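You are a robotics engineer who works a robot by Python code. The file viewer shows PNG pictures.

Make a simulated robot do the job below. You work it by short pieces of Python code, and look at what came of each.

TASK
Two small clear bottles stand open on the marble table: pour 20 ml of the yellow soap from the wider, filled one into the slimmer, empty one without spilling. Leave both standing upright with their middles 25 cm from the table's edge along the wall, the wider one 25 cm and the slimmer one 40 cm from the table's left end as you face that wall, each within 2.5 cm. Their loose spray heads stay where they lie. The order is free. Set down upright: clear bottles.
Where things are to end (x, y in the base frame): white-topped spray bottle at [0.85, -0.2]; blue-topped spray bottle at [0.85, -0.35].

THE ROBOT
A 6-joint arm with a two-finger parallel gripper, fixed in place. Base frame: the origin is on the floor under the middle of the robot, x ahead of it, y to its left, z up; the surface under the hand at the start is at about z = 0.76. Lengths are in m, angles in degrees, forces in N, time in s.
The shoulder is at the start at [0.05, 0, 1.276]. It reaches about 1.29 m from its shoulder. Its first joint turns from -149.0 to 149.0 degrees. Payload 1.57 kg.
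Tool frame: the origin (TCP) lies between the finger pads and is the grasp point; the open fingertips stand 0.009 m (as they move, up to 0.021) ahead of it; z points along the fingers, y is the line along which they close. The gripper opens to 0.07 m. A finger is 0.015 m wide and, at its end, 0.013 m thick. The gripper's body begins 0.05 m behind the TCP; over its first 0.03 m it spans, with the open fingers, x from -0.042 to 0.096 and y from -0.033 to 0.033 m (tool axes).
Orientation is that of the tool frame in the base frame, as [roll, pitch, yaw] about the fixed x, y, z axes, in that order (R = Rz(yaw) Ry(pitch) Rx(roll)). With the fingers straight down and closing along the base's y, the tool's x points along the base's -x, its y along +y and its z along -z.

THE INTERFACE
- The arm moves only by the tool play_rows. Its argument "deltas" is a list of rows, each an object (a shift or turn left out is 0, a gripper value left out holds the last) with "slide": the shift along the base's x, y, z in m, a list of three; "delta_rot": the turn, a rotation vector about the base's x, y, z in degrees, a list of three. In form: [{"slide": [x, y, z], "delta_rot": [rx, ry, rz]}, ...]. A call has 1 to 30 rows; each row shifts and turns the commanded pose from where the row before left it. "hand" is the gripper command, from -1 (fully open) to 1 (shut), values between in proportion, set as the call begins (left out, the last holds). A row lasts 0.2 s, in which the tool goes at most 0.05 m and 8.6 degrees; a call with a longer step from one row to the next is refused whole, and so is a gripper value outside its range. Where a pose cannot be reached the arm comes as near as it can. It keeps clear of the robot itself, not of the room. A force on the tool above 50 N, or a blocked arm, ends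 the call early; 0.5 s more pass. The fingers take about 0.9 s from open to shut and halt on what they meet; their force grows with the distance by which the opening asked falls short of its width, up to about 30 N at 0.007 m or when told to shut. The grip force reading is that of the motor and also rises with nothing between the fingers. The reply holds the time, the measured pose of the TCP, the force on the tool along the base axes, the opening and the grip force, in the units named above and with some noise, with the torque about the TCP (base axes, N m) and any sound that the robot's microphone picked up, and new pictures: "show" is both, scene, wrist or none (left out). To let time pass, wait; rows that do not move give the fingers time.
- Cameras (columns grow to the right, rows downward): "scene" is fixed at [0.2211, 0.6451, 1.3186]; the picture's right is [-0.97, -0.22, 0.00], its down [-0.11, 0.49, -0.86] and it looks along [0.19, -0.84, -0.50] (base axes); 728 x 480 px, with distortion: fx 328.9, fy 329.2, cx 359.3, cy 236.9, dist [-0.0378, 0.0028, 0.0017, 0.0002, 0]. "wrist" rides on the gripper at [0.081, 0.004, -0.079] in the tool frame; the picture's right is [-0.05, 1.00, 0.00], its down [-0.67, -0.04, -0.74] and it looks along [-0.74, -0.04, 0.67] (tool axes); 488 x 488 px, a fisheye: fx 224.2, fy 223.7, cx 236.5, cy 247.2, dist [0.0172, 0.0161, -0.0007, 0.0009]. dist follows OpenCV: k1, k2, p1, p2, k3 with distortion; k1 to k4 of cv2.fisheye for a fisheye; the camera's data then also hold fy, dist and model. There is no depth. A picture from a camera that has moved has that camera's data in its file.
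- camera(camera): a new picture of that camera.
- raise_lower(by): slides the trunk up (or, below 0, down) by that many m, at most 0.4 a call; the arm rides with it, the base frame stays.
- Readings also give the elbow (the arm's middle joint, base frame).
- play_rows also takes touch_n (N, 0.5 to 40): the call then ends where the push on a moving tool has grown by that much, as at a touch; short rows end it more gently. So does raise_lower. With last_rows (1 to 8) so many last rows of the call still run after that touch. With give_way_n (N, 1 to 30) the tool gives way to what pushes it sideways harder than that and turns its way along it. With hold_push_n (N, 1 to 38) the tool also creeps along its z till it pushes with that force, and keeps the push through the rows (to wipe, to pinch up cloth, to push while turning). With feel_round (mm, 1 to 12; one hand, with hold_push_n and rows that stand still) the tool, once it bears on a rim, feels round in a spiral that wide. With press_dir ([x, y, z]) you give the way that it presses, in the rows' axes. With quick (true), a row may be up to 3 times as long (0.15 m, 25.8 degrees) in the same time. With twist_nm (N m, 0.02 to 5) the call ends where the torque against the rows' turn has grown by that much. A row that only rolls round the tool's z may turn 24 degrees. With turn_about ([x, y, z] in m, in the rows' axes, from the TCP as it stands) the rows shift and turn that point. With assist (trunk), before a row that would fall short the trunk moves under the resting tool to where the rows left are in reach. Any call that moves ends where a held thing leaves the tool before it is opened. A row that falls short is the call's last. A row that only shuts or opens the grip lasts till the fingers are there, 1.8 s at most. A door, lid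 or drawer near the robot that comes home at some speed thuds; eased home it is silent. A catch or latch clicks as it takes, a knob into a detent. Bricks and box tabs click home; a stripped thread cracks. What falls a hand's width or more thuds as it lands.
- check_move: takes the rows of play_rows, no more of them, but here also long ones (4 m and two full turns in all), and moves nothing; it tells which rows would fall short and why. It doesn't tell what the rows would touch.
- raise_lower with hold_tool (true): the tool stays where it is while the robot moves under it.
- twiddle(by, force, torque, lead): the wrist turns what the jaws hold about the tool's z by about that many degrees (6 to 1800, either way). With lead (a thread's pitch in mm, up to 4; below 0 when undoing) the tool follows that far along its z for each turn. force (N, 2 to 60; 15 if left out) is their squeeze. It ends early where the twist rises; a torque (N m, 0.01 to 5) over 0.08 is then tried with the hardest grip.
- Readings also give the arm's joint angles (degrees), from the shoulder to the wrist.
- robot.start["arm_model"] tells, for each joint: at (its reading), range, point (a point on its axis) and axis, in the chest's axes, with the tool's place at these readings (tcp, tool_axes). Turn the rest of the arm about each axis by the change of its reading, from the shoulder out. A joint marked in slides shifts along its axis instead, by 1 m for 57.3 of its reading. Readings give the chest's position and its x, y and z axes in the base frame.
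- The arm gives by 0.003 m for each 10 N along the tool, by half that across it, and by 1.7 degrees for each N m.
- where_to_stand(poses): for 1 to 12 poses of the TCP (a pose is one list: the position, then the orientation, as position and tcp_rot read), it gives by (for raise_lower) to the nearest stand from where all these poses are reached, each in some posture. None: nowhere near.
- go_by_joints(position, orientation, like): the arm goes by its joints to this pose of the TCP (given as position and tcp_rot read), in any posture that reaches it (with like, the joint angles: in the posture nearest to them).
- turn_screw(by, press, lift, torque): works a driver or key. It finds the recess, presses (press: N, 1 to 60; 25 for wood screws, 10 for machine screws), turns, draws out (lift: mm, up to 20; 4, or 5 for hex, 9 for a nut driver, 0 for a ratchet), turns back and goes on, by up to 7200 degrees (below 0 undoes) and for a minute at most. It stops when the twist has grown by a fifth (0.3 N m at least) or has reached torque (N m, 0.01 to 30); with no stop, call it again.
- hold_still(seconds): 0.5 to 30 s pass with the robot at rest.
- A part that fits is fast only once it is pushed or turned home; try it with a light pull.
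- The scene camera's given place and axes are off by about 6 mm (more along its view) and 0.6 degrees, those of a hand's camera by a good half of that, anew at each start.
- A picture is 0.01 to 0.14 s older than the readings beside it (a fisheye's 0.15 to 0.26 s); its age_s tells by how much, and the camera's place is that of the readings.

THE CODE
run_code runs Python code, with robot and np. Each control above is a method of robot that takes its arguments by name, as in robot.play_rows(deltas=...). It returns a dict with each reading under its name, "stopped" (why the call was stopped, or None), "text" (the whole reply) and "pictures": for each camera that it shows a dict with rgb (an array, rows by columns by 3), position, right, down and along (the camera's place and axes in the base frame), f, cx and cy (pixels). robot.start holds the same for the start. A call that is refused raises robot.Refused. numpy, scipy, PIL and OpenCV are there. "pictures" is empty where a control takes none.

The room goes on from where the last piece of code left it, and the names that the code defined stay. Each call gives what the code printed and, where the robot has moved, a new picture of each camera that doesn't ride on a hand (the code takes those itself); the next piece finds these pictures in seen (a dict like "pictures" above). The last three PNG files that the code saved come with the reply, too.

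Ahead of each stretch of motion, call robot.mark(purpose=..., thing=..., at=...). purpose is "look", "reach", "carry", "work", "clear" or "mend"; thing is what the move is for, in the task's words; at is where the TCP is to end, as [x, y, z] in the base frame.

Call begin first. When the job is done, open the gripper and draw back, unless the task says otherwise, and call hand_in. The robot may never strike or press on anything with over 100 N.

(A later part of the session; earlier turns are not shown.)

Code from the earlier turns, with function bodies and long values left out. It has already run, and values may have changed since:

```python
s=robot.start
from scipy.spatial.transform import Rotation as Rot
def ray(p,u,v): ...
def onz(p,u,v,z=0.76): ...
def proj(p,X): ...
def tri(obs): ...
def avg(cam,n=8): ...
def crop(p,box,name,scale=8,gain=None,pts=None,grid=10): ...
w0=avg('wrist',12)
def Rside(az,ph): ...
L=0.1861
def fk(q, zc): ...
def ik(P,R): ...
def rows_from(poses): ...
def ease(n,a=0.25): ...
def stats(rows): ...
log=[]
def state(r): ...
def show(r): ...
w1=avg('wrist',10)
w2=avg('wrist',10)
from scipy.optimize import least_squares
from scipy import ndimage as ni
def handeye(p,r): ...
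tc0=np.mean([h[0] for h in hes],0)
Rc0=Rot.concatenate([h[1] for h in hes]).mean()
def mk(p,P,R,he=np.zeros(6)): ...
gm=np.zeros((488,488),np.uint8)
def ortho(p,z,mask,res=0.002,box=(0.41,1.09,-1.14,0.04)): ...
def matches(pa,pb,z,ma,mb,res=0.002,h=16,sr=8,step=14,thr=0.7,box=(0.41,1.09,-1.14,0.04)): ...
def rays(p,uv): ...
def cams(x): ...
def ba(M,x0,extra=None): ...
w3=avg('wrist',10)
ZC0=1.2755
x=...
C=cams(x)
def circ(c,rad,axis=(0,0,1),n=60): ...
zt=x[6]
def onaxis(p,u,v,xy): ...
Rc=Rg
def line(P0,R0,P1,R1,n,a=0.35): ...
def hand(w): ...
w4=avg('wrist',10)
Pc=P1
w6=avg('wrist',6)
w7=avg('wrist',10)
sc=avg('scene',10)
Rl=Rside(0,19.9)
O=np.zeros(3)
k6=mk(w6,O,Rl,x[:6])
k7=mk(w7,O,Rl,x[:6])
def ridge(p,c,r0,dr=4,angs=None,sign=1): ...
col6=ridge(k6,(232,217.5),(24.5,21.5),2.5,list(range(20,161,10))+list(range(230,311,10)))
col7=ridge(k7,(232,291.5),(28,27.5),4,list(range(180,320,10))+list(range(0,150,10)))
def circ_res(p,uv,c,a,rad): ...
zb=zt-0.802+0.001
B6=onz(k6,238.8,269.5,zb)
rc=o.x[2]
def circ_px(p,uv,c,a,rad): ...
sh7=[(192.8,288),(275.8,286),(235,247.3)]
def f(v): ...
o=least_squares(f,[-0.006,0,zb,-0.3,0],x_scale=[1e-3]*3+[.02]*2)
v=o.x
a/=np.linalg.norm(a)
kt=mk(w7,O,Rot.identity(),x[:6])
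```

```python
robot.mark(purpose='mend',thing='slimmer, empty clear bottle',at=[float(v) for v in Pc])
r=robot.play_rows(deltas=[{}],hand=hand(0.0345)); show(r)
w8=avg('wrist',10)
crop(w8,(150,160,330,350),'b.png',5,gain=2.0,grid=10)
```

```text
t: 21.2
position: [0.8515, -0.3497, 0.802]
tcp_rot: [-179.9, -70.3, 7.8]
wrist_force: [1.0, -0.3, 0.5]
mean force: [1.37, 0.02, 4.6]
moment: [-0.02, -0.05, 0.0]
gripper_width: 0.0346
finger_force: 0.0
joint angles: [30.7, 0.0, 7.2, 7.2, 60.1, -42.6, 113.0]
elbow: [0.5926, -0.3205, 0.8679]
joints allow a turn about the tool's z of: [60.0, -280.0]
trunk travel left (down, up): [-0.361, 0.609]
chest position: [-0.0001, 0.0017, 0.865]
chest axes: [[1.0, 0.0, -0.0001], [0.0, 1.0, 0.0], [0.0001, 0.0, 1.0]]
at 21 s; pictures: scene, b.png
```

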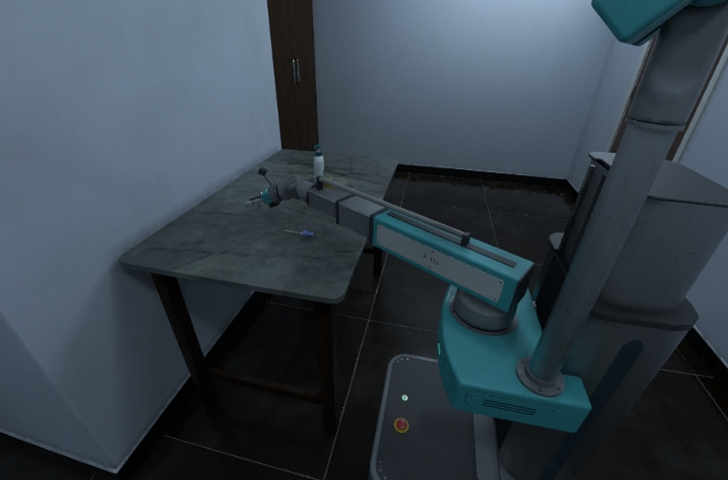

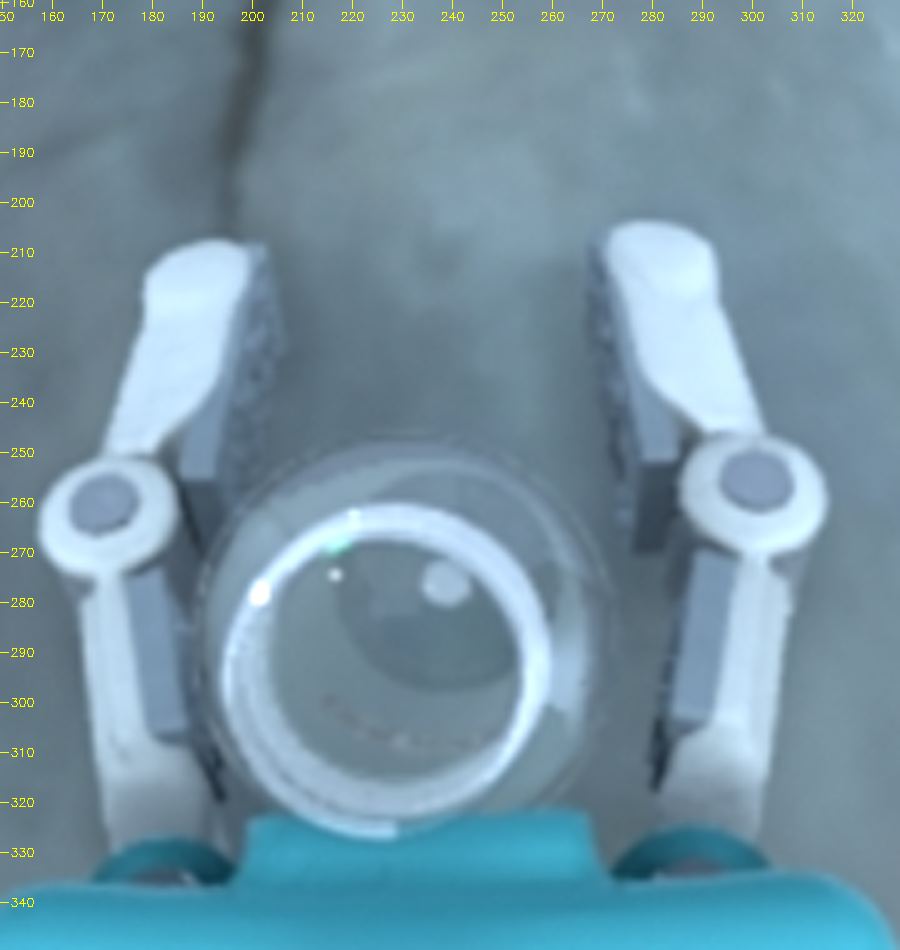

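```python
fw=np.array([np.cos(np.radians(8)),np.sin(np.radians(8)),0])
P1=Pc+0.012*fw
robot.mark(purpose='mend',thing='slimmer, empty clear bottle',at=[float(v) for v in P1])
r=robot.play_rows(deltas=rows_from(line(Pc,Rc,P1,Rc,7,0.2))+[{},{}]); show(r); Pc=P1
w9=avg('wrist',10)
crop(w9,(150,160,330,350),'b.png',5,gain=2.0,grid=10)
```

```text
t: 23.1
position: [0.864, -0.3472, 0.8016]
tcp_rot: [-179.9, -70.2, 7.8]
wrist_force: [1.2, 0.5, 0.0]
mean force: [0.06, -0.12, -0.45]
moment: [-0.02, 0.0, 0.02]
gripper_width: 0.0346
finger_force: 0.0
joint angles: [30.1, 0.0, 7.5, 7.5, 59.6, -42.1, 113.5]
elbow: [0.6019, -0.3244, 0.866]
joints allow a turn about the tool's z of: [60.0, -280.0]
trunk travel left (down, up): [-0.361, 0.609]
chest position: [-0.0001, 0.0017, 0.8651]
chest axes: [[1.0, 0.0, -0.0001], [0.0, 1.0, 0.0], [0.0001, 0.0, 1.0]]
at 24 s; pictures: scene, b.png
```

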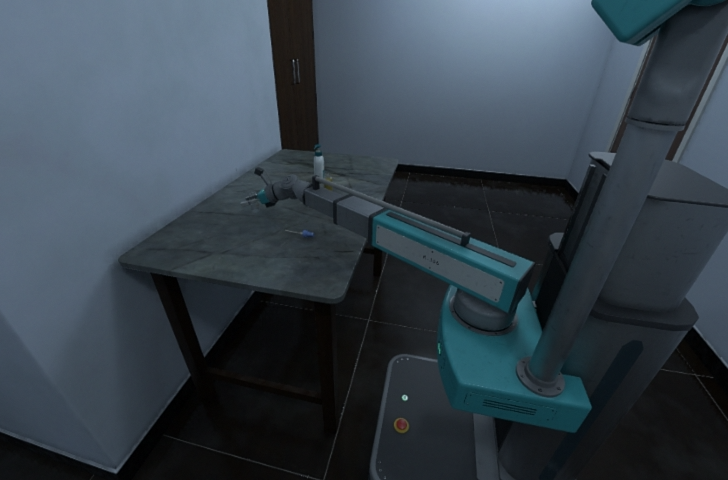

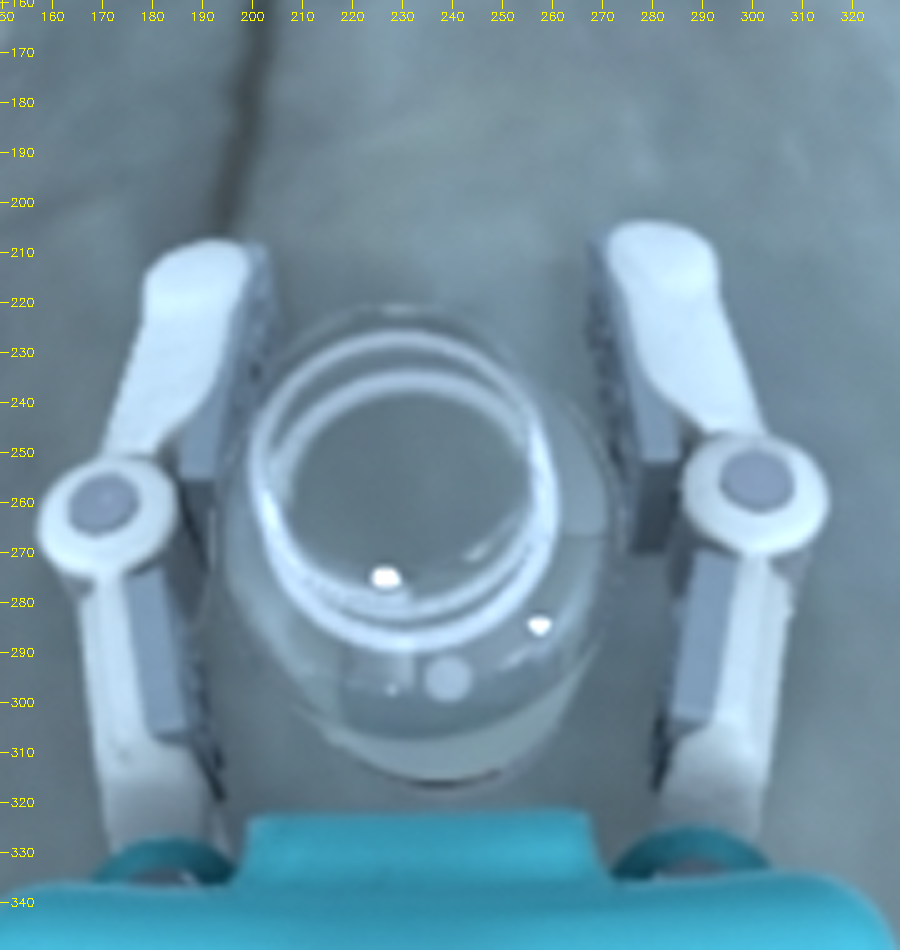

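```python
w9=avg('wrist',10)
k9=mk(w9,O,Rl,x[:6])
col9=ridge(k9,(232.3,262),(27.5,26.3),2.5,list(range(20,161,10))+list(range(220,311,10)))
print('base',onz(k9,239,295.3,zb))
o=least_squares(lambda v:circ_px(k9,col9,v,np.array([0,0,1.]),rc),[-0.02,0,zb+0.071],x_scale=1e-3); print('collar',o.x,zb+0.071,np.std(o.fun))
Sl=o.x.copy()
print(Pc, Pc+Rot.from_euler('z',7.9,degrees=True).apply(Sl))
# wide bottle from the first picture
c0=C[0]
print(onz(c0,221.3,206.5,zt))
Wb=onz(c0,221.3,206.5,zt)[:2]
for uv in [(219.8,222.5),(219.4,229.5),(211,222.5),(228.7,222.5),(213.3,207),(229.2,207)]: print(uv,onaxis(c0,*uv,Wb))
print('pump',onz(c0,181,238,zt),'white',onz(c0,260.3,155,zt+.01),onz(c0,260.3,169,zt+.01),onz(c0,258.5,199,zt+.005),'blue',onz(c0,378,192,zt+.01))
crop(c0,(200,190,240,240),'a.png',18,pts=proj(c0,np.vstack([circ([*Wb,zt],.018),circ([*Wb,zt+.06],.017),circ([*Wb,zt+.085],.008)])),grid=5)
```

```text
base [-0.02077062  0.0001084  -0.04209119]
collar [-2.08768436e-02 -6.77704943e-05  2.92178437e-02] 0.028908811206859217 0.5056595156269375
[ 0.86288322 -0.34832992  0.80185005] [ 0.84221382 -0.35126646  0.83106789]
[ 0.63405129 -0.58682246  0.75890881]
(219.8, 222.5) (np.float64(0.8144), -0.0006)
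(219.4, 229.5) (np.float64(0.8359), -0.0003)
(211, 222.5) (np.float64(0.8176), -0.019)
(228.7, 222.5) (np.float64(0.8135), 0.0182)
(213.3, 207) (np.float64(0.7643), -0.018)
(229.2, 207) (np.float64(0.7599), 0.0181)
pump [ 0.73056088 -0.70455317  0.75890881] white [ 0.50496219 -0.49993855  0.76890881] [ 0.5358347  -0.49974147  0.76890881] [ 0.6136086  -0.50236729  0.76390881] blue [ 0.58804614 -0.2151781   0.76890881]
at 24 s; pictures: a.png
```

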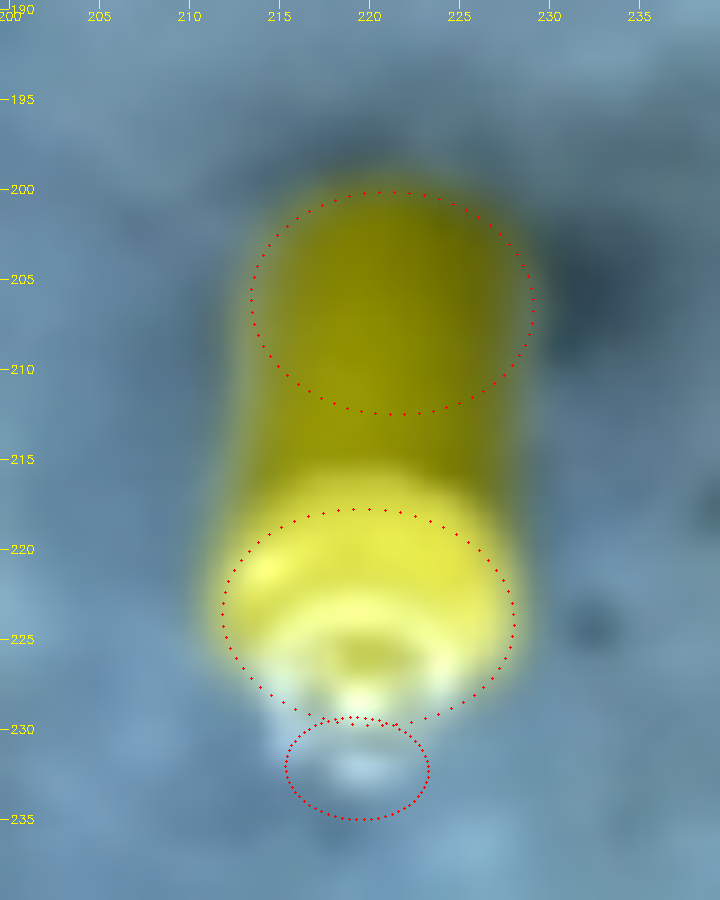

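```python
from scipy.interpolate import PchipInterpolator, CubicSpline
ZC=ZC0-0.41
def pose(xx,yy,az,ph,zc=None):
    zc=ZC if zc is None else zc
    return np.array([xx,yy,zc-L*np.sin(np.radians(ph))]),Rside(az,ph)
def path(wp,n,a=0.25,wang=0.003):
    wp=np.array(wp,float); d=np.r_[0,np.cumsum(np.linalg.norm(np.diff(wp,axis=0)*[1,1,wang,wang],axis=1))]
    f=PchipInterpolator(d/d[-1],wp); return f(np.clip(ease(n,a),0,1))
wp=[[Pc[0],Pc[1],8,20],[*(Pc-0.04*fw)[:2],8,20],[*(Pc-0.085*fw)[:2],8,19],[0.64,-0.405,8,6],[0.56,-0.485,8,3],[0.54,-0.57,8,5],[0.552,-0.5985,8,19]]
pp=path(wp,24,0.28); poses=[pose(*p) for p in pp]; rows=rows_from(poses); print(stats(rows)); print(robot.check_move(deltas=rows)['text'])
# clearance of a hand hull to the white head and both bottles
hull=np.array([[a,b,c] for a in(-0.045,0) for b in np.linspace(-.045,.045,7) for c in np.linspace(-0.23,-0.05,10)]+[[a,b,c] for a in(-.01,.01) for b in(-.052,-.035,.035,.052) for c in(-.04,-.02,0,.012)])
head=np.array([[xx,-0.5,zt+0.012] for xx in np.linspace(.505,.55,6)])
cl=[(np.linalg.norm((P+R.apply(hull))[:,None]-head,axis=2).min()-.013,np.linalg.norm((P+R.apply(hull))[:,:2]-Wb,axis=1).min()-.019) for P,R in poses]
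print(np.min(cl,0))
assert np.min(cl)>0.02
robot.mark(purpose='reach',thing='wider bottle filled with yellow soap',at=[0.631,-0.587,0.79])
r=robot.play_rows(deltas=rows,hand=-1); show(r); Pc,Rc=poses[-1]
w10=avg('wrist',10); r10=r
crop(w10,(0,0,488,488),'a.png',2,gain=1.6,grid=40)
c10=mk(w10,Pc,Rc,x[:6]); u,v=proj(c10,[*Wb,0.8])[0].astype(int)
crop(w10,(u-50,v-65,u+50,v+65),'b.png',8,grid=10)
print(Pc)
```

```text
(24, np.float64(0.028369502552635626), np.float64(4.725310586342756))
every row is in reach
[0.02826691 0.05006998]
t: 28.8
position: [0.554, -0.5988, 0.8054]
tcp_rot: [179.6, -71.1, 8.8]
wrist_force: [0.2, -0.7, 1.3]
moment: [0.01, -0.01, -0.01]
gripper_width: 0.0696
finger_force: 0.0
joint angles: [62.2, 0.0, 6.4, 6.4, 69.9, -71.4, 96.4]
elbow: [0.3295, -0.5348, 0.8666]
joints allow a turn about the tool's z of: [70.0, -260.0]
trunk travel left (down, up): [-0.361, 0.609]
chest position: [-0.0006, -0.0002, 0.8659]
chest axes: [[1.0, 0.0, 0.0], [0.0, 1.0, 0.0001], [0.0, -0.0001, 1.0]]
[ 0.552      -0.5985      0.80491177]
at 29 s; pictures: scene, a.png, b.png
```

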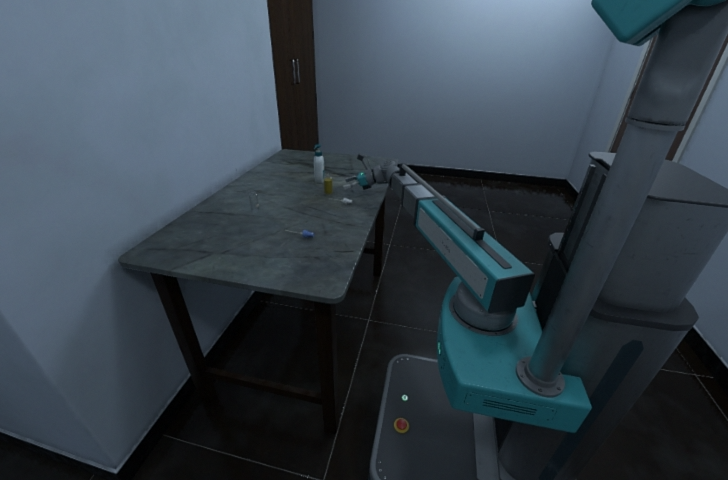

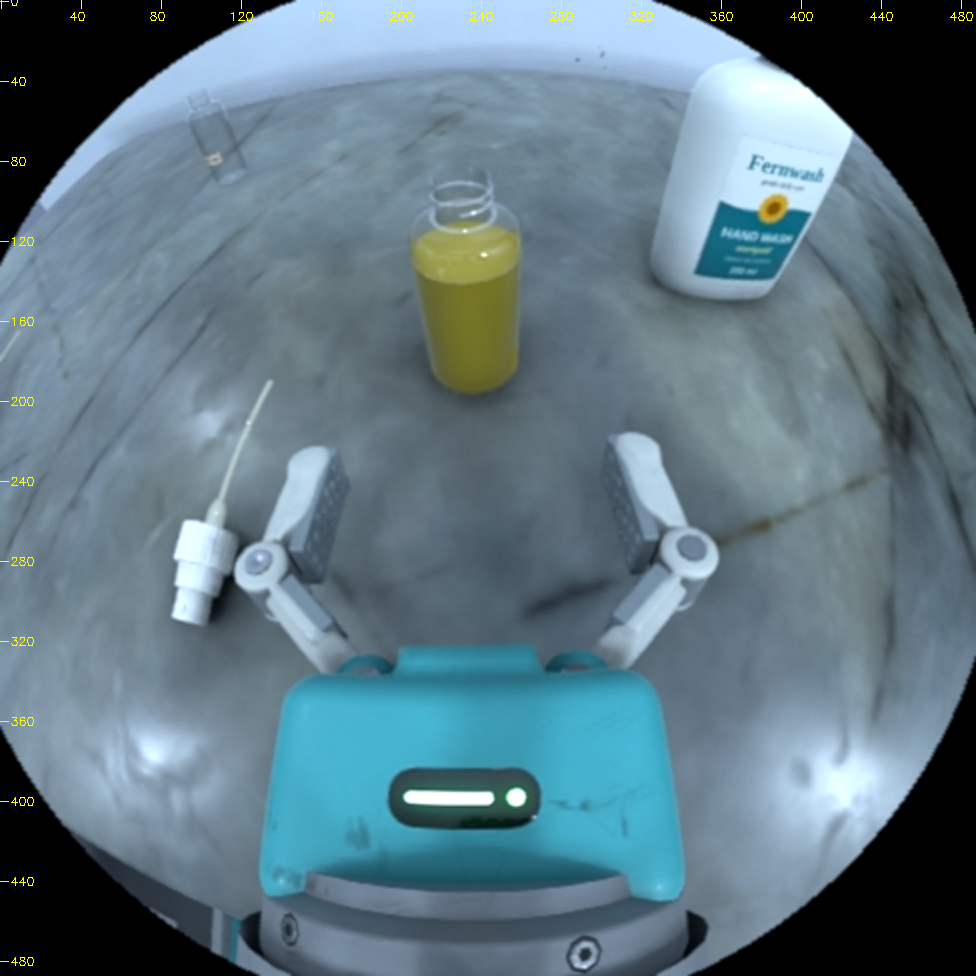

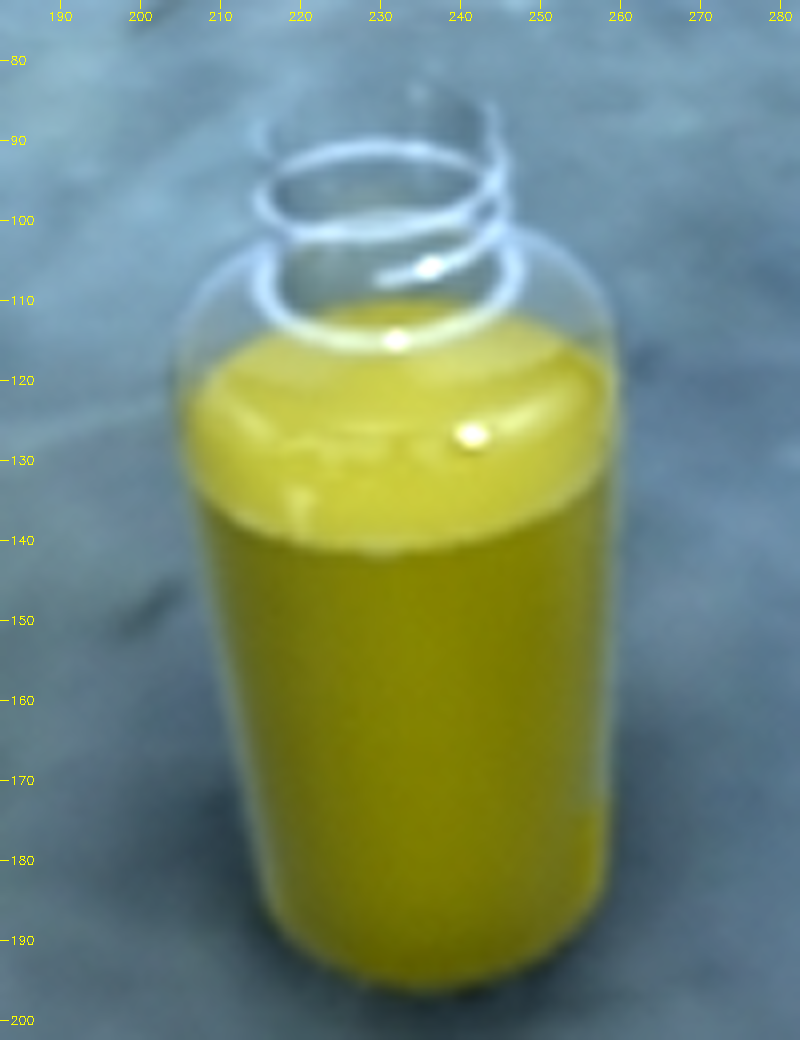

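```python
def best(r,p=None,verbose=False):
    P,R=state(r); j=r['joint angles']; zc=ZC0-0.771-r['trunk travel left (down, up)'][0]
    Pf,Rf=fk([-j[0],0.48+(j[2]+j[3])/57.2958,j[4],j[5],j[6]],zc)
    Ps=[P,Pf];Rs=[R,Rf]
    if p is not None:
        Rk=Rot.from_matrix(np.stack([p['right'],p['down'],p['along']],1))*Rc0.inv(); Ps.append(p['position']-Rk.apply(tc0)); Rs.append(Rk)
    Rb=Rot.concatenate(Rs).mean()
    if verbose: print(np.round(Ps,4),[(a*Rb.inv()).as_rotvec(degrees=True).round(2) for a in Rs])
    return np.mean(Ps,0),Rb
for rr,pw in ((s,w0),(log[0],w1),(log[1],w2),(log[2],w3),(log[3],w4),(log[-2],w9),(r10,w10)): best(rr,pw,True)
r9=log[-2]
def mask_box(*bs):
    m=gm.copy()
    for b in bs: m[b[1]:b[3],b[0]:b[2]]=0
    return m
views=[(w0,*best(s,w0),mask_box((208,195,232,238),(160,225,195,295))),(w1,*best(log[0],w1),gm),(w2,*best(log[1],w2),mask_box((220,172,255,235))),(w3,*best(log[2],w3),mask_box((205,60,255,172))),
 (w9,*best(r9,w9),mask_box((150,198,320,335))),(w10,*best(r10,w10),mask_box((200,78,263,200),(320,20,430,152),(80,185,140,315),(90,40,125,95)))]
x=np.r_[x[:7],np.zeros(6*len(views))]
for it in range(2):
    C=cams(x); M={}
    for i in range(6):
        for j in range(i+1,6):
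            kw=dict(res=0.0012,box=(0.6,1.09,-0.8,-0.05)) if i>=2 else {}
            M[(i,j)]=matches(C[i],C[j],x[6],views[i][3],views[j][3],**kw)
    print({k:len(m) for k,m in M.items()})
    x=ba(M,x)
C=cams(x); zt=x[6]; print((x[7:].reshape(-1,6)*[1e3,1e3,1e3,57,57,57]).round(2))
```

```text
[[ 0.4034 -0.5404  1.0914]
 [ 0.4036 -0.5425  1.0894]
 [ 0.4041 -0.542   1.0908]] [array([-0.02, -0.07, -0.07]), array([0.08, 0.03, 0.03]), array([-0.05,  0.05,  0.05])]
[[ 0.9398 -0.4152  1.2125]
 [ 0.9392 -0.4145  1.2123]
 [ 0.9407 -0.4161  1.2128]] [array([-0.02, -0.06,  0.09]), array([-0.06, -0.02, -0.09]), array([0.08, 0.08, 0.  ])]
[[ 0.9399 -0.415   0.9224]
 [ 0.9391 -0.4146  0.9221]
 [ 0.939  -0.4158  0.9229]] [array([0.02, 0.  , 0.02]), array([-0.02, -0.  , -0.07]), array([0.  , 0.  , 0.04])]
[[ 0.939  -0.414   0.8007]
 [ 0.9391 -0.4146  0.8021]
 [ 0.9402 -0.4143  0.8033]] [array([-0.02,  0.  ,  0.04]), array([-0.06,  0.  , -0.05]), array([ 0.08, -0.  ,  0.  ])]
[[ 1.0381 -0.3982  0.8017]
 [ 1.0402 -0.3992  0.8027]
 [ 1.0396 -0.3984  0.8028]] [array([-0.06,  0.04, -0.01]), array([-0.02, -0.04, -0.02]), array([0.08, 0.  , 0.04])]
[[ 0.864  -0.3472  0.8016]
 [ 0.8652 -0.3482  0.8024]
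 [ 0.866  -0.349   0.8029]] [array([ 0.04, -0.01,  0.05]), array([-0.02,  0.02, -0.01]), array([-0.02, -0.01, -0.04])]
[[ 0.554  -0.5988  0.8054]
 [ 0.5523 -0.5975  0.8049]
 [ 0.5539 -0.5991  0.8067]] [array([ 0.04, -0.04,  0.13]), array([-0.09,  0.05, -0.12]), array([ 0.06, -0.01, -0.  ])]
{(0, 1): 50, (0, 2): 46, (0, 3): 10, (0, 4): 37, (0, 5): 85, (1, 2): 21, (1, 3): 6, (1, 4): 19, (1, 5): 8, (2, 3): 102, (2, 4): 175, (2, 5): 100, (3, 4): 183, (3, 5): 46, (4, 5): 66}
he mm [1.16 0.87 0.78] [1.6  0.48 2.21] deg [-0.05  0.23  0.05] z 0.7594 0.0022 rms 0.3806842418335311
{(0, 1): 49, (0, 2): 46, (0, 3): 10, (0, 4): 33, (0, 5): 83, (1, 2): 20, (1, 3): 5, (1, 4): 18, (1, 5): 12, (2, 3): 99, (2, 4): 176, (2, 5): 164, (3, 4): 181, (3, 5): 107, (4, 5): 221}
he mm [1.23 0.93 0.77] [1.6  0.48 2.21] deg [-0.06  0.21  0.07] z 0.7596 0.0022 rms 0.36577867380409335
[[-0.07  0.02  0.06  0.09 -0.06  0.05]
 [-0.83 -1.08 -1.08 -0.52  0.2   0.26]
 [ 0.49  0.48  1.22  0.13 -0.04 -0.05]
 [ 0.64  0.18 -0.64  0.07  0.01 -0.02]
 [ 0.33  0.46  0.13  0.16  0.03 -0.02]
 [-0.57 -0.06  0.33  0.25 -0.26 -0.1 ]]
at 29 s; pictures: none, as the robot has not moved
```

```python
c10=C[5]; c0=C[0]; up=np.array([0,0,1.])
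def yel(p):
    a=np.array(p['rgb'],float); return (a[...,0]+a[...,1])/2-a[...,2]
def edge(g,pts,dirs,dr=3):
    out=[]
    for q0,d in zip(pts,dirs):
        rr=np.arange(-dr,dr+.01,0.1); q=np.array(q0)+np.outer(rr,d/np.linalg.norm(d))
        v=np.abs(np.gradient(ni.map_coordinates(g,[q[:,1],q[:,0]],order=3))); k=v.argmax()
        if 0<k<len(rr)-1: out.append(q[k])
    return np.array(out)
def ell(c,r,angs):
    d=np.array([[np.cos(np.radians(a)),np.sin(np.radians(a))] for a in angs]); return np.array(c)+d*r,d/np.array(r)
Y=ni.gaussian_filter(yel(c10),0.6); G=ni.gaussian_filter(c10['rgb'][...,1],0.6)
surf=np.vstack([edge(Y,*ell((232.5,125.5),(26.5,15.5),list(range(190,231,10))+[265,275]+list(range(310,351,10)))),edge(G,*ell((232.5,125.5),(26.5,15.5),range(30,151,10)))])
base=edge(Y,*ell((236.3,179),(21.5,16.5),range(20,161,10)))
col=ridge(c10,(231.3,107.3),(15.5,7.8),2,list(range(-10,191,10)))
def f(v):
    xy=v[:2]
    return np.r_[circ_px(c10,surf,np.r_[xy,zt+v[2]],up,v[3]),circ_px(c10,base,np.r_[xy,zt+0.001],up,v[4]),circ_px(c10,col,np.r_[xy,zt+v[5]],up,v[6]),(proj(c0,np.r_[xy,zt+v[2]])[0]-[219.8,222.3])*2,(proj(c0,np.r_[xy,zt])[0]-[221.3,206])*2]
o=least_squares(f,[*Wb,.055,.018,.018,.07,.01],x_scale=1e-3); v=o.x; print(v.round(4),np.std(o.fun)); Wb=v[:2]; vw=v
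for uv in [(215,89),(244.5,87),(229.8,88),(204.3,120),(260,118),(207,110),(256,107),(213,103.5),(250,102),(208.5,150),(260,150),(213,175),(259,175)]: z_,r_=onaxis(c10,*uv,Wb); print(uv,round(z_-zt,4),r_)
mod=np.vstack([circ([*Wb,zt+.001],v[4]),circ([*Wb,zt+v[2]],v[3]),circ([*Wb,zt+v[5]],v[6])])
crop(c10,(190,72,280,205),'b.png',8,pts=proj(c10,mod))
w10b=avg('wrist',40); crop(w10b,(200,74,265,125),'a.png',16,grid=5)
```

```text
[ 0.6323 -0.5872  0.0576  0.0184  0.0187  0.0715  0.0098] 0.26491785329989015
(215, 89) 0.0856 0.0083
(244.5, 87) 0.0854 -0.0088
(229.8, 88) 0.0851 -0.0003
(204.3, 120) 0.0651 0.0177
(260, 118) 0.0633 -0.0181
(207, 110) 0.072 0.0149
(256, 107) 0.0715 -0.0155
(213, 103.5) 0.0758 0.0107
(250, 102) 0.0749 -0.0118
(208.5, 150) 0.0387 0.0188
(260, 150) 0.0348 -0.0188
(213, 175) 0.0112 0.0192
(259, 175) 0.0067 -0.0189
at 29 s; pictures: b.png, a.png
```

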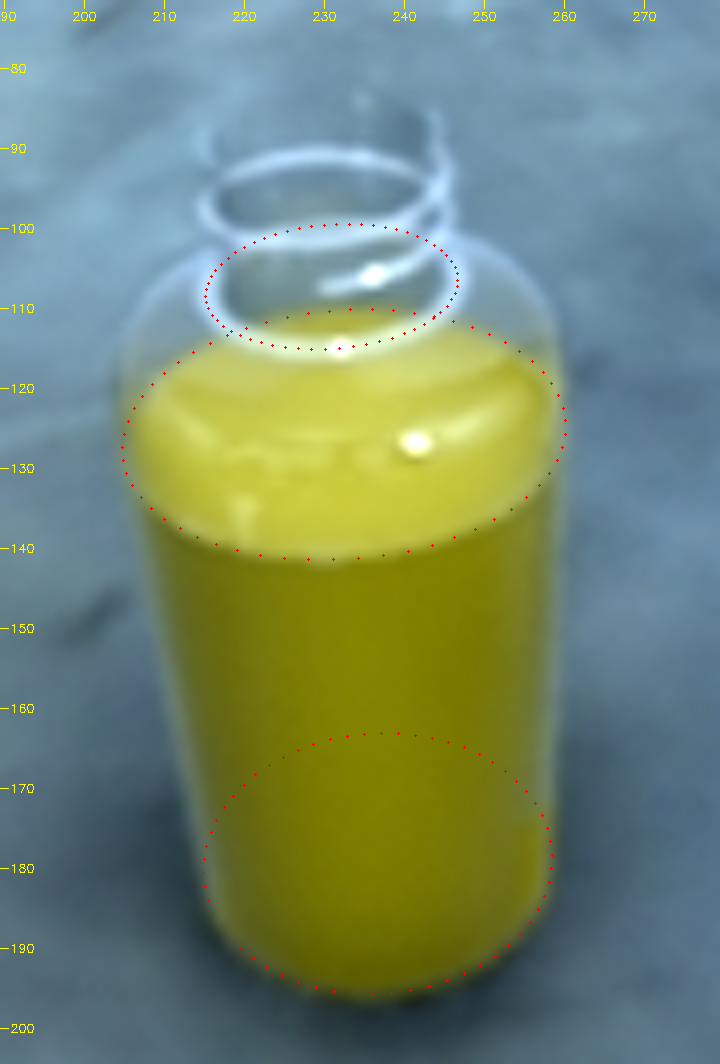

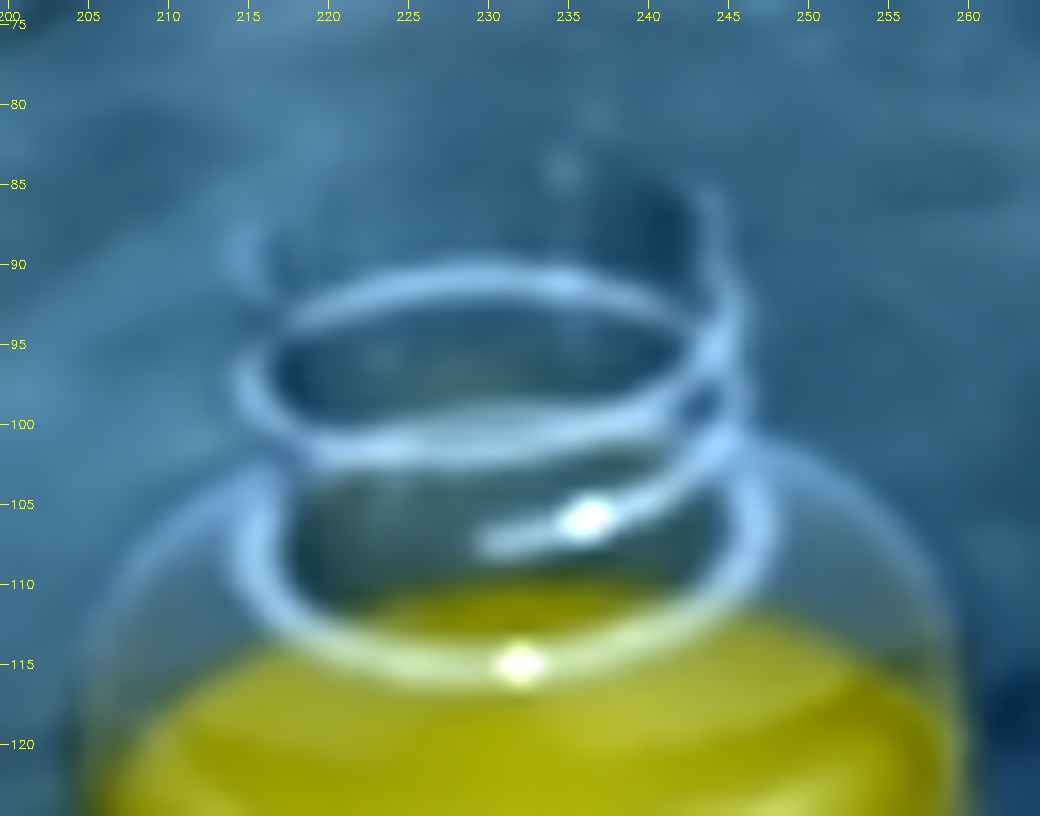

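```python
Pb=views[5][1]+x[37:40]; Rb=Rot.from_rotvec(x[40:43])*views[5][2]
print(Pb-Pc,(Rb*Rc.inv()).as_rotvec(degrees=True))
off=np.array([0.001,0.0002])
g=Wb-0.003*fw[:2]-off
pp=path([[Pc[0],Pc[1],8,19],[*(0.3*Pc[:2]+0.7*g),8,22.3],[*g,8,23]],8,0.35); poses=[pose(*p) for p in pp]
robot.mark(purpose='reach',thing='wider bottle filled with yellow soap',at=[float(v) for v in poses[-1][0]])
r=robot.play_rows(deltas=rows_from(poses)); show(r); Pc,Rc=poses[-1]
w11=avg('wrist',10); r11=r
c11=mk(w11,*best(r,w11,True),x[:6])
mod=np.vstack([circ([*Wb,zt+.001],vw[4]),circ([*Wb,zt+vw[2]],vw[3]),circ([*Wb,zt+vw[5]],vw[6]),circ([*Wb,zt+.0855],.0086)])
crop(c11,(130,140,350,320),'a.png',5,pts=proj(c11,mod),grid=20)
```

```text
[ 8.37562206e-04 -1.46958019e-05  1.08610006e-03] [ 0.10417801 -0.34336597  0.1959311 ]
t: 30.8
position: [0.6302, -0.5867, 0.7934]
tcp_rot: [179.8, -67.3, 8.1]
wrist_force: [-0.6, -0.5, 1.0]
moment: [-0.03, 0.0, -0.03]
gripper_width: 0.0696
finger_force: 0.0
joint angles: [56.1, 0.0, 7.3, 7.3, 65.0, -66.1, 100.6]
elbow: [0.4037, -0.5255, 0.8637]
joints allow a turn about the tool's z of: [70.0, -270.0]
trunk travel left (down, up): [-0.361, 0.609]
chest position: [0.0001, -0.0013, 0.8651]
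chest axes: [[1.0, 0.0, -0.0001], [0.0, 1.0, 0.0001], [0.0001, -0.0001, 1.0]]
[[ 0.6302 -0.5867  0.7934]
 [ 0.6299 -0.5865  0.7936]
 [ 0.6291 -0.5883  0.7946]] [array([ 0.  , -0.06,  0.02]), array([-0.02, -0.03, -0.01]), array([ 0.02,  0.08, -0.01])]
at 31 s; pictures: scene, a.png
```

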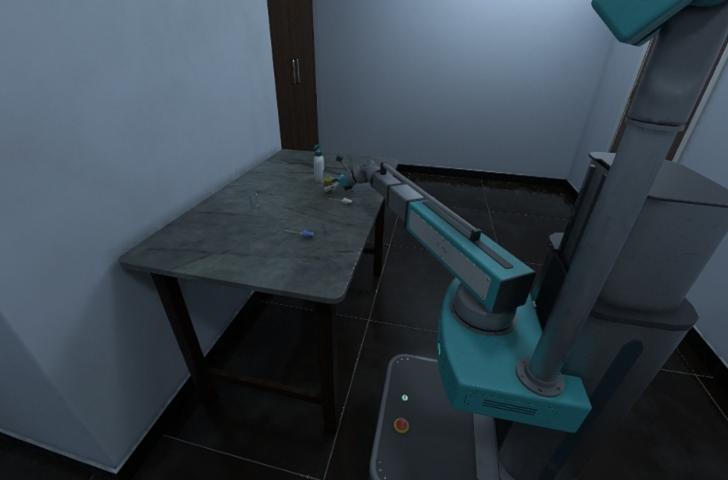

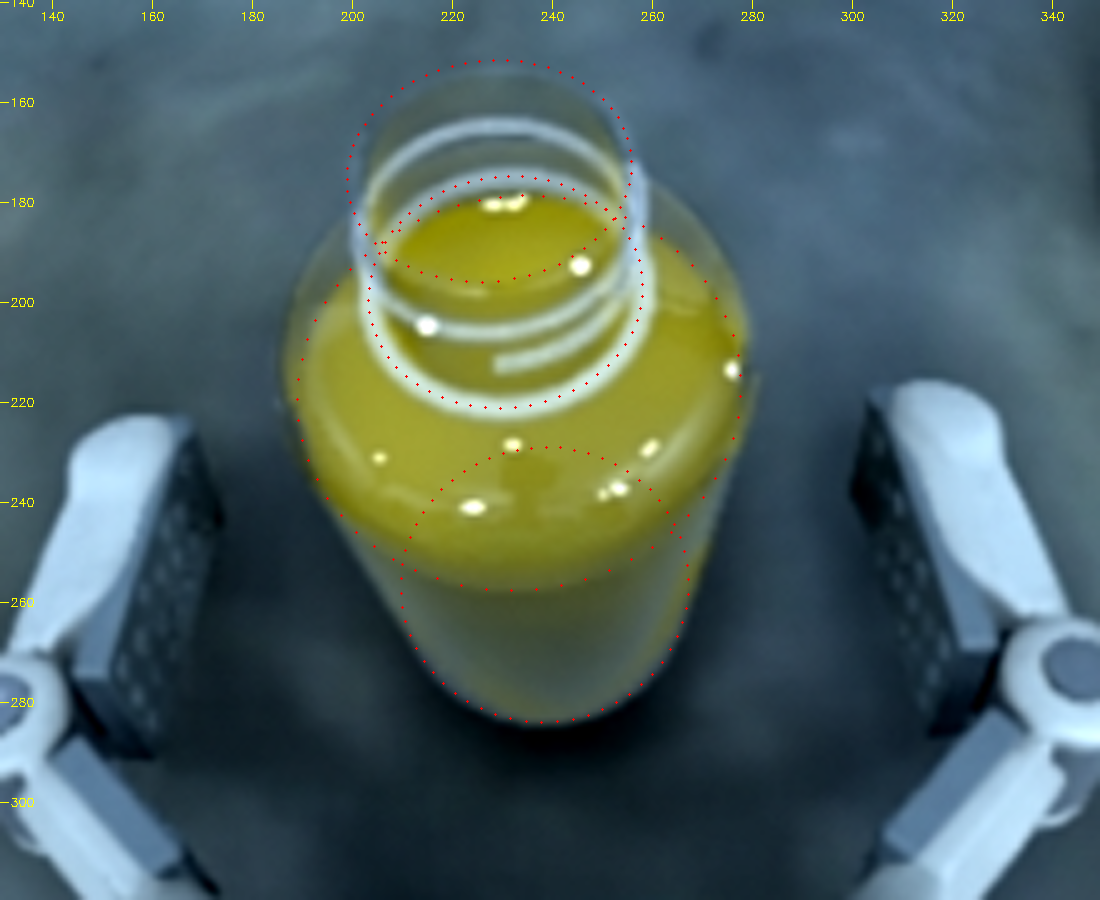

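```python
# slim bottle with refined camera
c9=C[4]
o=least_squares(lambda v:np.r_[circ_px(c9,col9,np.r_[v[:2],zt+0.0712],up,v[2]),(proj(c9,np.r_[v[:2],zt+.001])[0]-[239,295.3])*2],[0.843,-0.351,0.0096],x_scale=1e-3); print(o.x,np.std(o.fun)); S=o.x[:2]
print('check from afar',onz(c10,115,87.5,zt))
HW=0.0848; RN=0.0078
def rin(h,R=0.0183,h0=0.060,h1=0.071,rn=RN):
    t=np.clip((h-h0)/(h1-h0),0,1); return rn+(R-rn)*np.sqrt(1-t**2)
def vol(th,head=0,**kw):
    h=np.linspace(0.001,HW,800); r=rin(h,**kw); t=np.radians(th)
    # point height = h cos t - u sin t ; wet if below lip level
    u=RN+((h-HW)*np.cos(t)-head)/np.sin(t); c=np.clip(u/r,-1,1)
    return np.trapezoid(r**2*(np.arccos(c)-c*np.sqrt(1-c*c)),h)*1e6
V0=np.pi*0.0183**2*0.0566*1e6; print('V0',V0)
for th in range(50,92,2): print(th,round(vol(th),1),round(vol(th,0.002),1),round(vol(th,0.004),1))
# outlines for clearance
hs=np.linspace(0,HW,170); wide=np.c_[hs,rin(hs,R=0.019,h0=0.060,h1=0.0715,rn=0.0085)]; wide[(hs>0.0705)&(hs<0.0725),1]=np.maximum(wide[(hs>0.0705)&(hs<0.0725),1],0.0107); wide[(hs>0.0725)&(hs<0.083),1]=0.0095
slim=np.c_[hs,rin(hs,R=0.015,h0=0.062,h1=0.0715,rn=0.0085)]; slim[(hs>0.0705)&(hs<0.0725),1]=np.maximum(slim[(hs>0.0705)&(hs<0.0725),1],0.0107); slim[(hs>0.0725)&(hs<0.083),1]=0.0095
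def clear(th,dx,dz):
    t=np.radians(th); a=np.array([np.sin(t),np.cos(t)]); n=np.array([np.cos(t),-np.sin(t)])
    A=np.array([dx,dz])+np.outer(wide[:,0]-HW,a)+np.outer(wide[:,1]-RN,n)
    B=np.vstack([np.c_[-slim[:,1],slim[:,0]-HW],np.c_[np.linspace(-.0085,.0085,18),np.zeros(18)]])
    return np.linalg.norm(A[:,None]-B,axis=2).min()
for th in (50,55,60,65,70,75,80,85): print(th,[round(clear(th,-0.002,dz)*1e3,1) for dz in(0.006,0.009,0.012,0.015,0.018,0.021,0.025)])
```

```text
[ 0.84542818 -0.35049792  0.00970557] 0.5316593791164856
check from afar [ 0.85327398 -0.34283446  0.75959678]
V0 59.548178748854816
50 70.2 71.7 72.7
52 69.6 71.1 72.4
54 68.8 70.6 72.0
56 68.0 69.9 71.4
58 67.1 69.1 70.8
60 66.0 68.2 70.1
62 64.7 67.2 69.3
64 63.3 66.0 68.3
66 61.6 64.6 67.2
68 59.6 62.9 65.8
70 57.2 60.9 64.2
72 54.2 58.4 62.2
74 50.6 55.3 59.7
76 46.6 51.6 56.4
78 42.3 47.5 52.6
80 38.0 43.2 48.5
82 33.6 38.8 44.2
84 29.2 34.4 39.8
86 24.9 30.0 35.4
88 20.7 25.7 31.0
90 16.6 21.5 26.6
50 [np.float64(0.0), np.float64(0.0), np.float64(0.0), np.float64(0.1), np.float64(0.8), np.float64(2.2), np.float64(4.2)]
55 [np.float64(0.1), np.float64(1.3), np.float64(1.3), np.float64(1.6), np.float64(2.7), np.float64(4.0), np.float64(6.3)]
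60 [np.float64(0.3), np.float64(2.4), np.float64(2.5), np.float64(3.3), np.float64(4.6), np.float64(5.9), np.float64(8.3)]
65 [np.float64(1.0), np.float64(3.4), np.float64(3.8), np.float64(4.9), np.float64(6.2), np.float64(7.8), np.float64(10.3)]
70 [np.float64(1.7), np.float64(4.4), np.float64(5.2), np.float64(6.5), np.float64(7.9), np.float64(9.6), np.float64(12.2)]
75 [np.float64(2.4), np.float64(5.3), np.float64(6.6), np.float64(7.9), np.float64(9.5), np.float64(11.3), np.float64(14.2)]
80 [np.float64(3.1), np.float64(6.0), np.float64(7.9), np.float64(9.3), np.float64(11.1), np.float64(13.1), np.float64(16.0)]
85 [np.float64(3.7), np.float64(6.7), np.float64(9.1), np.float64(10.7), np.float64(12.6), np.float64(14.8), np.float64(17.8)]
at 31 s; pictures: none, as the robot has not moved
```

```python
r=robot.play_rows(deltas=[{}],hand=hand(0.0315)); show(r); rgrip=r
w12=robot.camera(camera='wrist')['pictures']['wrist']
assert 0.034<r['gripper_width']<0.039
robot.mark(purpose='carry',thing='wider bottle filled with yellow soap',at=[0.795,-0.357,0.856])
r=robot.raise_lower(by=0.171); show(r); r13=r
ZC+=0.171; Pc=Pc+[0,0,0.171]
w13=avg('wrist',12)
crop(w12,(130,130,350,320),'a.png',4,grid=20); crop(w13,(160,135,310,305),'b.png',6,grid=10)
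```

```text
t: 32.2
position: [0.6303, -0.5867, 0.7937]
tcp_rot: [179.7, -67.4, 8.1]
wrist_force: [0.4, 0.2, -0.3]
mean force: [0.08, -0.04, 0.01]
moment: [0.03, -0.01, -0.02]
gripper_width: 0.0363
finger_force: 17.2
joint angles: [56.1, 0.0, 7.3, 7.3, 65.1, -66.1, 100.5]
elbow: [0.4037, -0.5255, 0.8637]
joints allow a turn about the tool's z of: [70.0, -270.0]
trunk travel left (down, up): [-0.361, 0.609]
chest position: [0.0001, -0.0013, 0.8651]
chest axes: [[1.0, 0.0, -0.0001], [0.0, 1.0, 0.0001], [0.0001, -0.0001, 1.0]]
t: 34.5
position: [0.629, -0.5869, 0.9656]
tcp_rot: [179.7, -67.1, 8.1]
wrist_force: [-0.2, -0.8, -0.2]
moment: [0.01, 0.02, -0.03]
gripper_width: 0.0363
finger_force: 16.8
joint angles: [56.1, 0.0, 7.3, 7.3, 64.8, -66.1, 100.7]
elbow: [0.4065, -0.5261, 1.0364]
trunk travel left (down, up): [-0.532, 0.438]
chest position: [0.0004, 0.0003, 1.0368]
chest axes: [[1.0, 0.0, 0.0], [0.0, 1.0, 0.0], [0.0, 0.0, 1.0]]
at 34 s; pictures: scene, a.png, b.png
```

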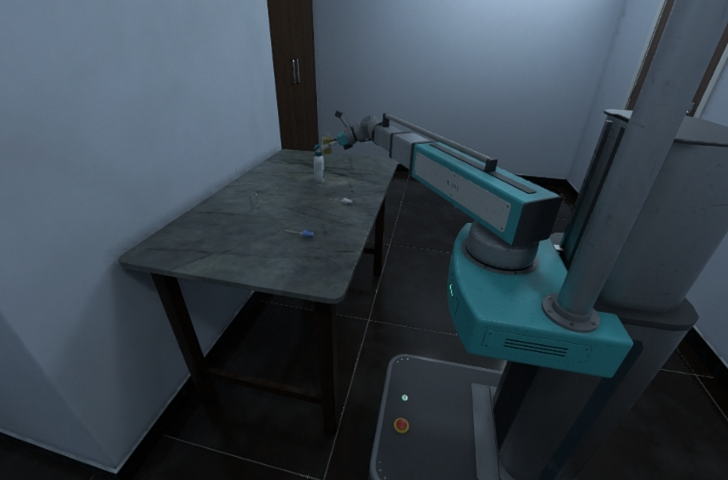

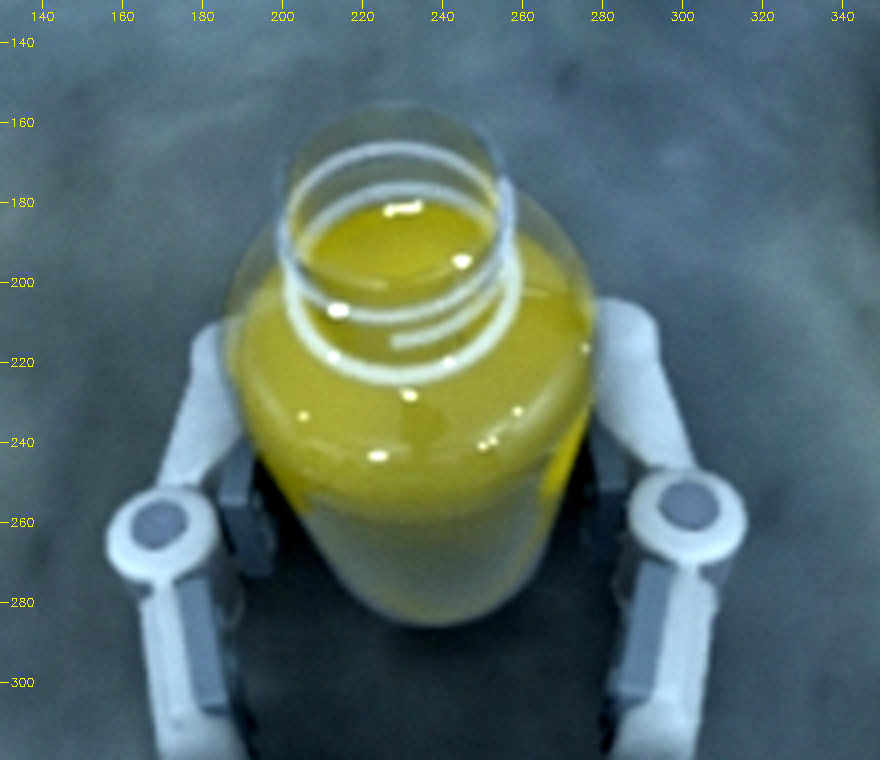

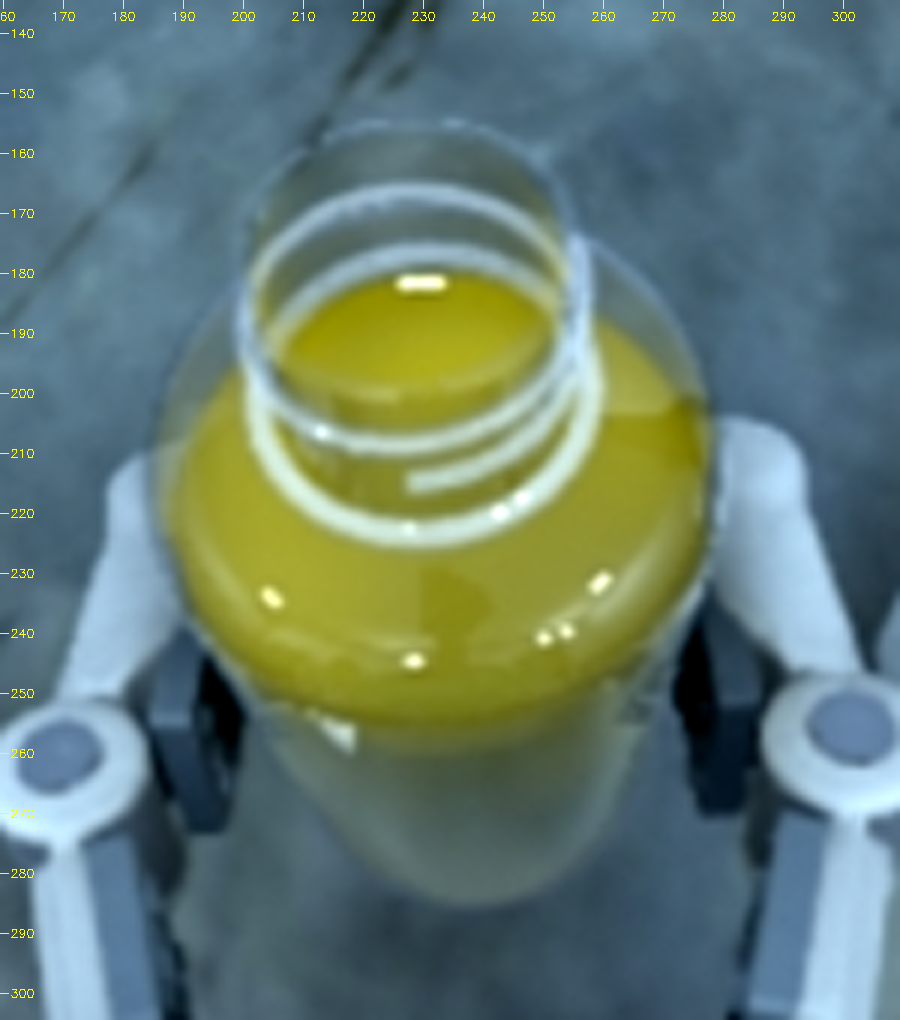

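```python
P11,R11=best(r11,w11)
bax=R11.inv().apply(up); bbase=R11.inv().apply(np.r_[Wb,zt]-P11); print(bax,bbase)
kt=mk(w13,O,Rot.identity(),x[:6])
colA=list(range(20,161,10))+list(range(230,311,10))
def fit_hand(p,verbose=True):
    pts=ridge(p,(230.3,200),(27.5,23.3),2.5,colA)
    b=dict(p); b['rgb']=np.array(p['rgb'])[...,2:3]; pts=ridge(b,(230.3,200),(27.5,23.3),2.5,colA)
    c0_=bbase+0.0715*bax
    o=least_squares(lambda v:np.r_[circ_px(kt,pts,v[:3],bax,v[3]),(v[:3]-c0_)@bax/0.0001],np.r_[c0_,0.0098],x_scale=1e-3,loss='soft_l1',f_scale=0.4)
    if verbose: print('collar in hand',o.x.round(4),'shift mm',((o.x[:3]-c0_)*1e3).round(2),np.std(o.fun).round(2),len(pts))
    return o.x
v=fit_hand(w13); collar=v[:3]; RCOL=v[3]
bn=np.cross(bax,[0,1,0]); bn/=np.linalg.norm(bn); print(bn)
rim=[(228,154.7),(226,200.3),(200.7,177),(254.3,174),(210,160.5),(246,159)]
o=least_squares(lambda v:circ_px(kt,rim,collar+v[0]*bax,bax,v[1]),[0.013,0.008],x_scale=1e-3); print('rim',o.x,o.fun.round(1)); HN,RR=o.x
mouth=collar+HN*bax; lip=mouth+RR*bn; print('lip',lip)
PH0=np.degrees(np.arctan2(-bax[2],bax[0])); print(PH0)
# slim rim from w6
k6=mk(w6,O,Rl,x[:6]); o=least_squares(lambda v:circ_px(k6,col6,v,up,RCOL),[0,0,0.03],x_scale=1e-3); cs=o.x; print('slim collar',cs)
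o=least_squares(lambda v:circ_px(k6,[(230,176.7),(228,218),(211,184),(248,183),(246,213)],cs+v[0]*up,up,v[1]),[0.013,0.008],x_scale=1e-3); print('slim rim',o.x,o.fun.round(1))
def pour_wp(th,lipxy,az=8):
    R=Rside(az,th+PH0); d=R.apply(lip); return [lipxy[0]-d[0],lipxy[1]-d[1],az,th+PH0]
aim=S-0.002*fw[:2]
for th in(53,60,68,75,81): P,R=pose(*pour_wp(th,aim)); print(th,P.round(4),round((P+R.apply(lip))[2]-zt-HW,4),ik(P,R)[0].round(2))
bpts=np.vstack([circ(collar+(h-0.0715)*bax,rr,bax,24) for h,rr in wide[::4]])
def clr(P,R):
    X=P+R.apply(bpts); rad=np.linalg.norm(X[:,:2]-S,axis=1); B=np.vstack([slim[:,::-1],np.c_[np.linspace(0,.0085,9),np.full(9,HW)]])
    return np.linalg.norm(np.c_[rad,X[:,2]-zt][:,None]-B,axis=2).min()
wp=[[Pc[0],Pc[1],8,23],[0.685,-0.47,8,32],pour_wp(33,aim-0.04*fw[:2]-[0,0.012]),pour_wp(53,aim-0.002*fw[:2])]
poses=[pose(*p) for p in path(wp,22,0.4)]; rows=rows_from(poses); print(stats(rows),robot.check_move(deltas=rows)['text'],np.round([clr(*p) for p in poses],3))
```

```text
[ 0.92216315  0.00121329 -0.38679923] [-0.0305902   0.00038756  0.01564369]
collar in hand [ 0.035   0.0003 -0.0128  0.0098] shift mm [-0.32 -0.19 -0.75] 0.11 24
[ 0.38679952 -0.          0.92216383]
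rim [0.01328496 0.00853505] [ 0.5  0.9 -1.8 -0.7  0.1  1. ]
lip [ 0.05058049  0.00029955 -0.01003488]
22.75550188109111
slim collar [-0.00160523 -0.00012832  0.02752632]
slim rim [0.01328762 0.00860172] [ 0.2 -0.5 -0.3  0.   0.6]
53 [ 0.7973 -0.357   0.8561] 0.0339 [-27.37   0.79   8.36 -78.42 143.79]
60 [ 0.795  -0.3573  0.8519] 0.0238 [-26.55   0.81   4.12 -84.04 145.24]
68 [ 0.7932 -0.3575  0.8504] 0.0154 [-25.6    0.83  -0.42 -90.63 146.4 ]
75 [ 0.7924 -0.3576  0.8521] 0.0108 [-24.78   0.85  -4.22 -96.51 146.98]
81 [ 0.7924 -0.3576  0.8557] 0.0091 [ -24.09    0.86   -7.41 -101.62  147.16]
(22, np.float64(0.02331884508638795), np.float64(4.7190174972643035)) every row is in reach [0.305 0.303 0.297 0.288 0.276 0.262 0.245 0.226 0.207 0.188 0.169 0.149
 0.129 0.11  0.091 0.074 0.059 0.046 0.034 0.025 0.019 0.015 0.014]
at 34 s; pictures: scene
```

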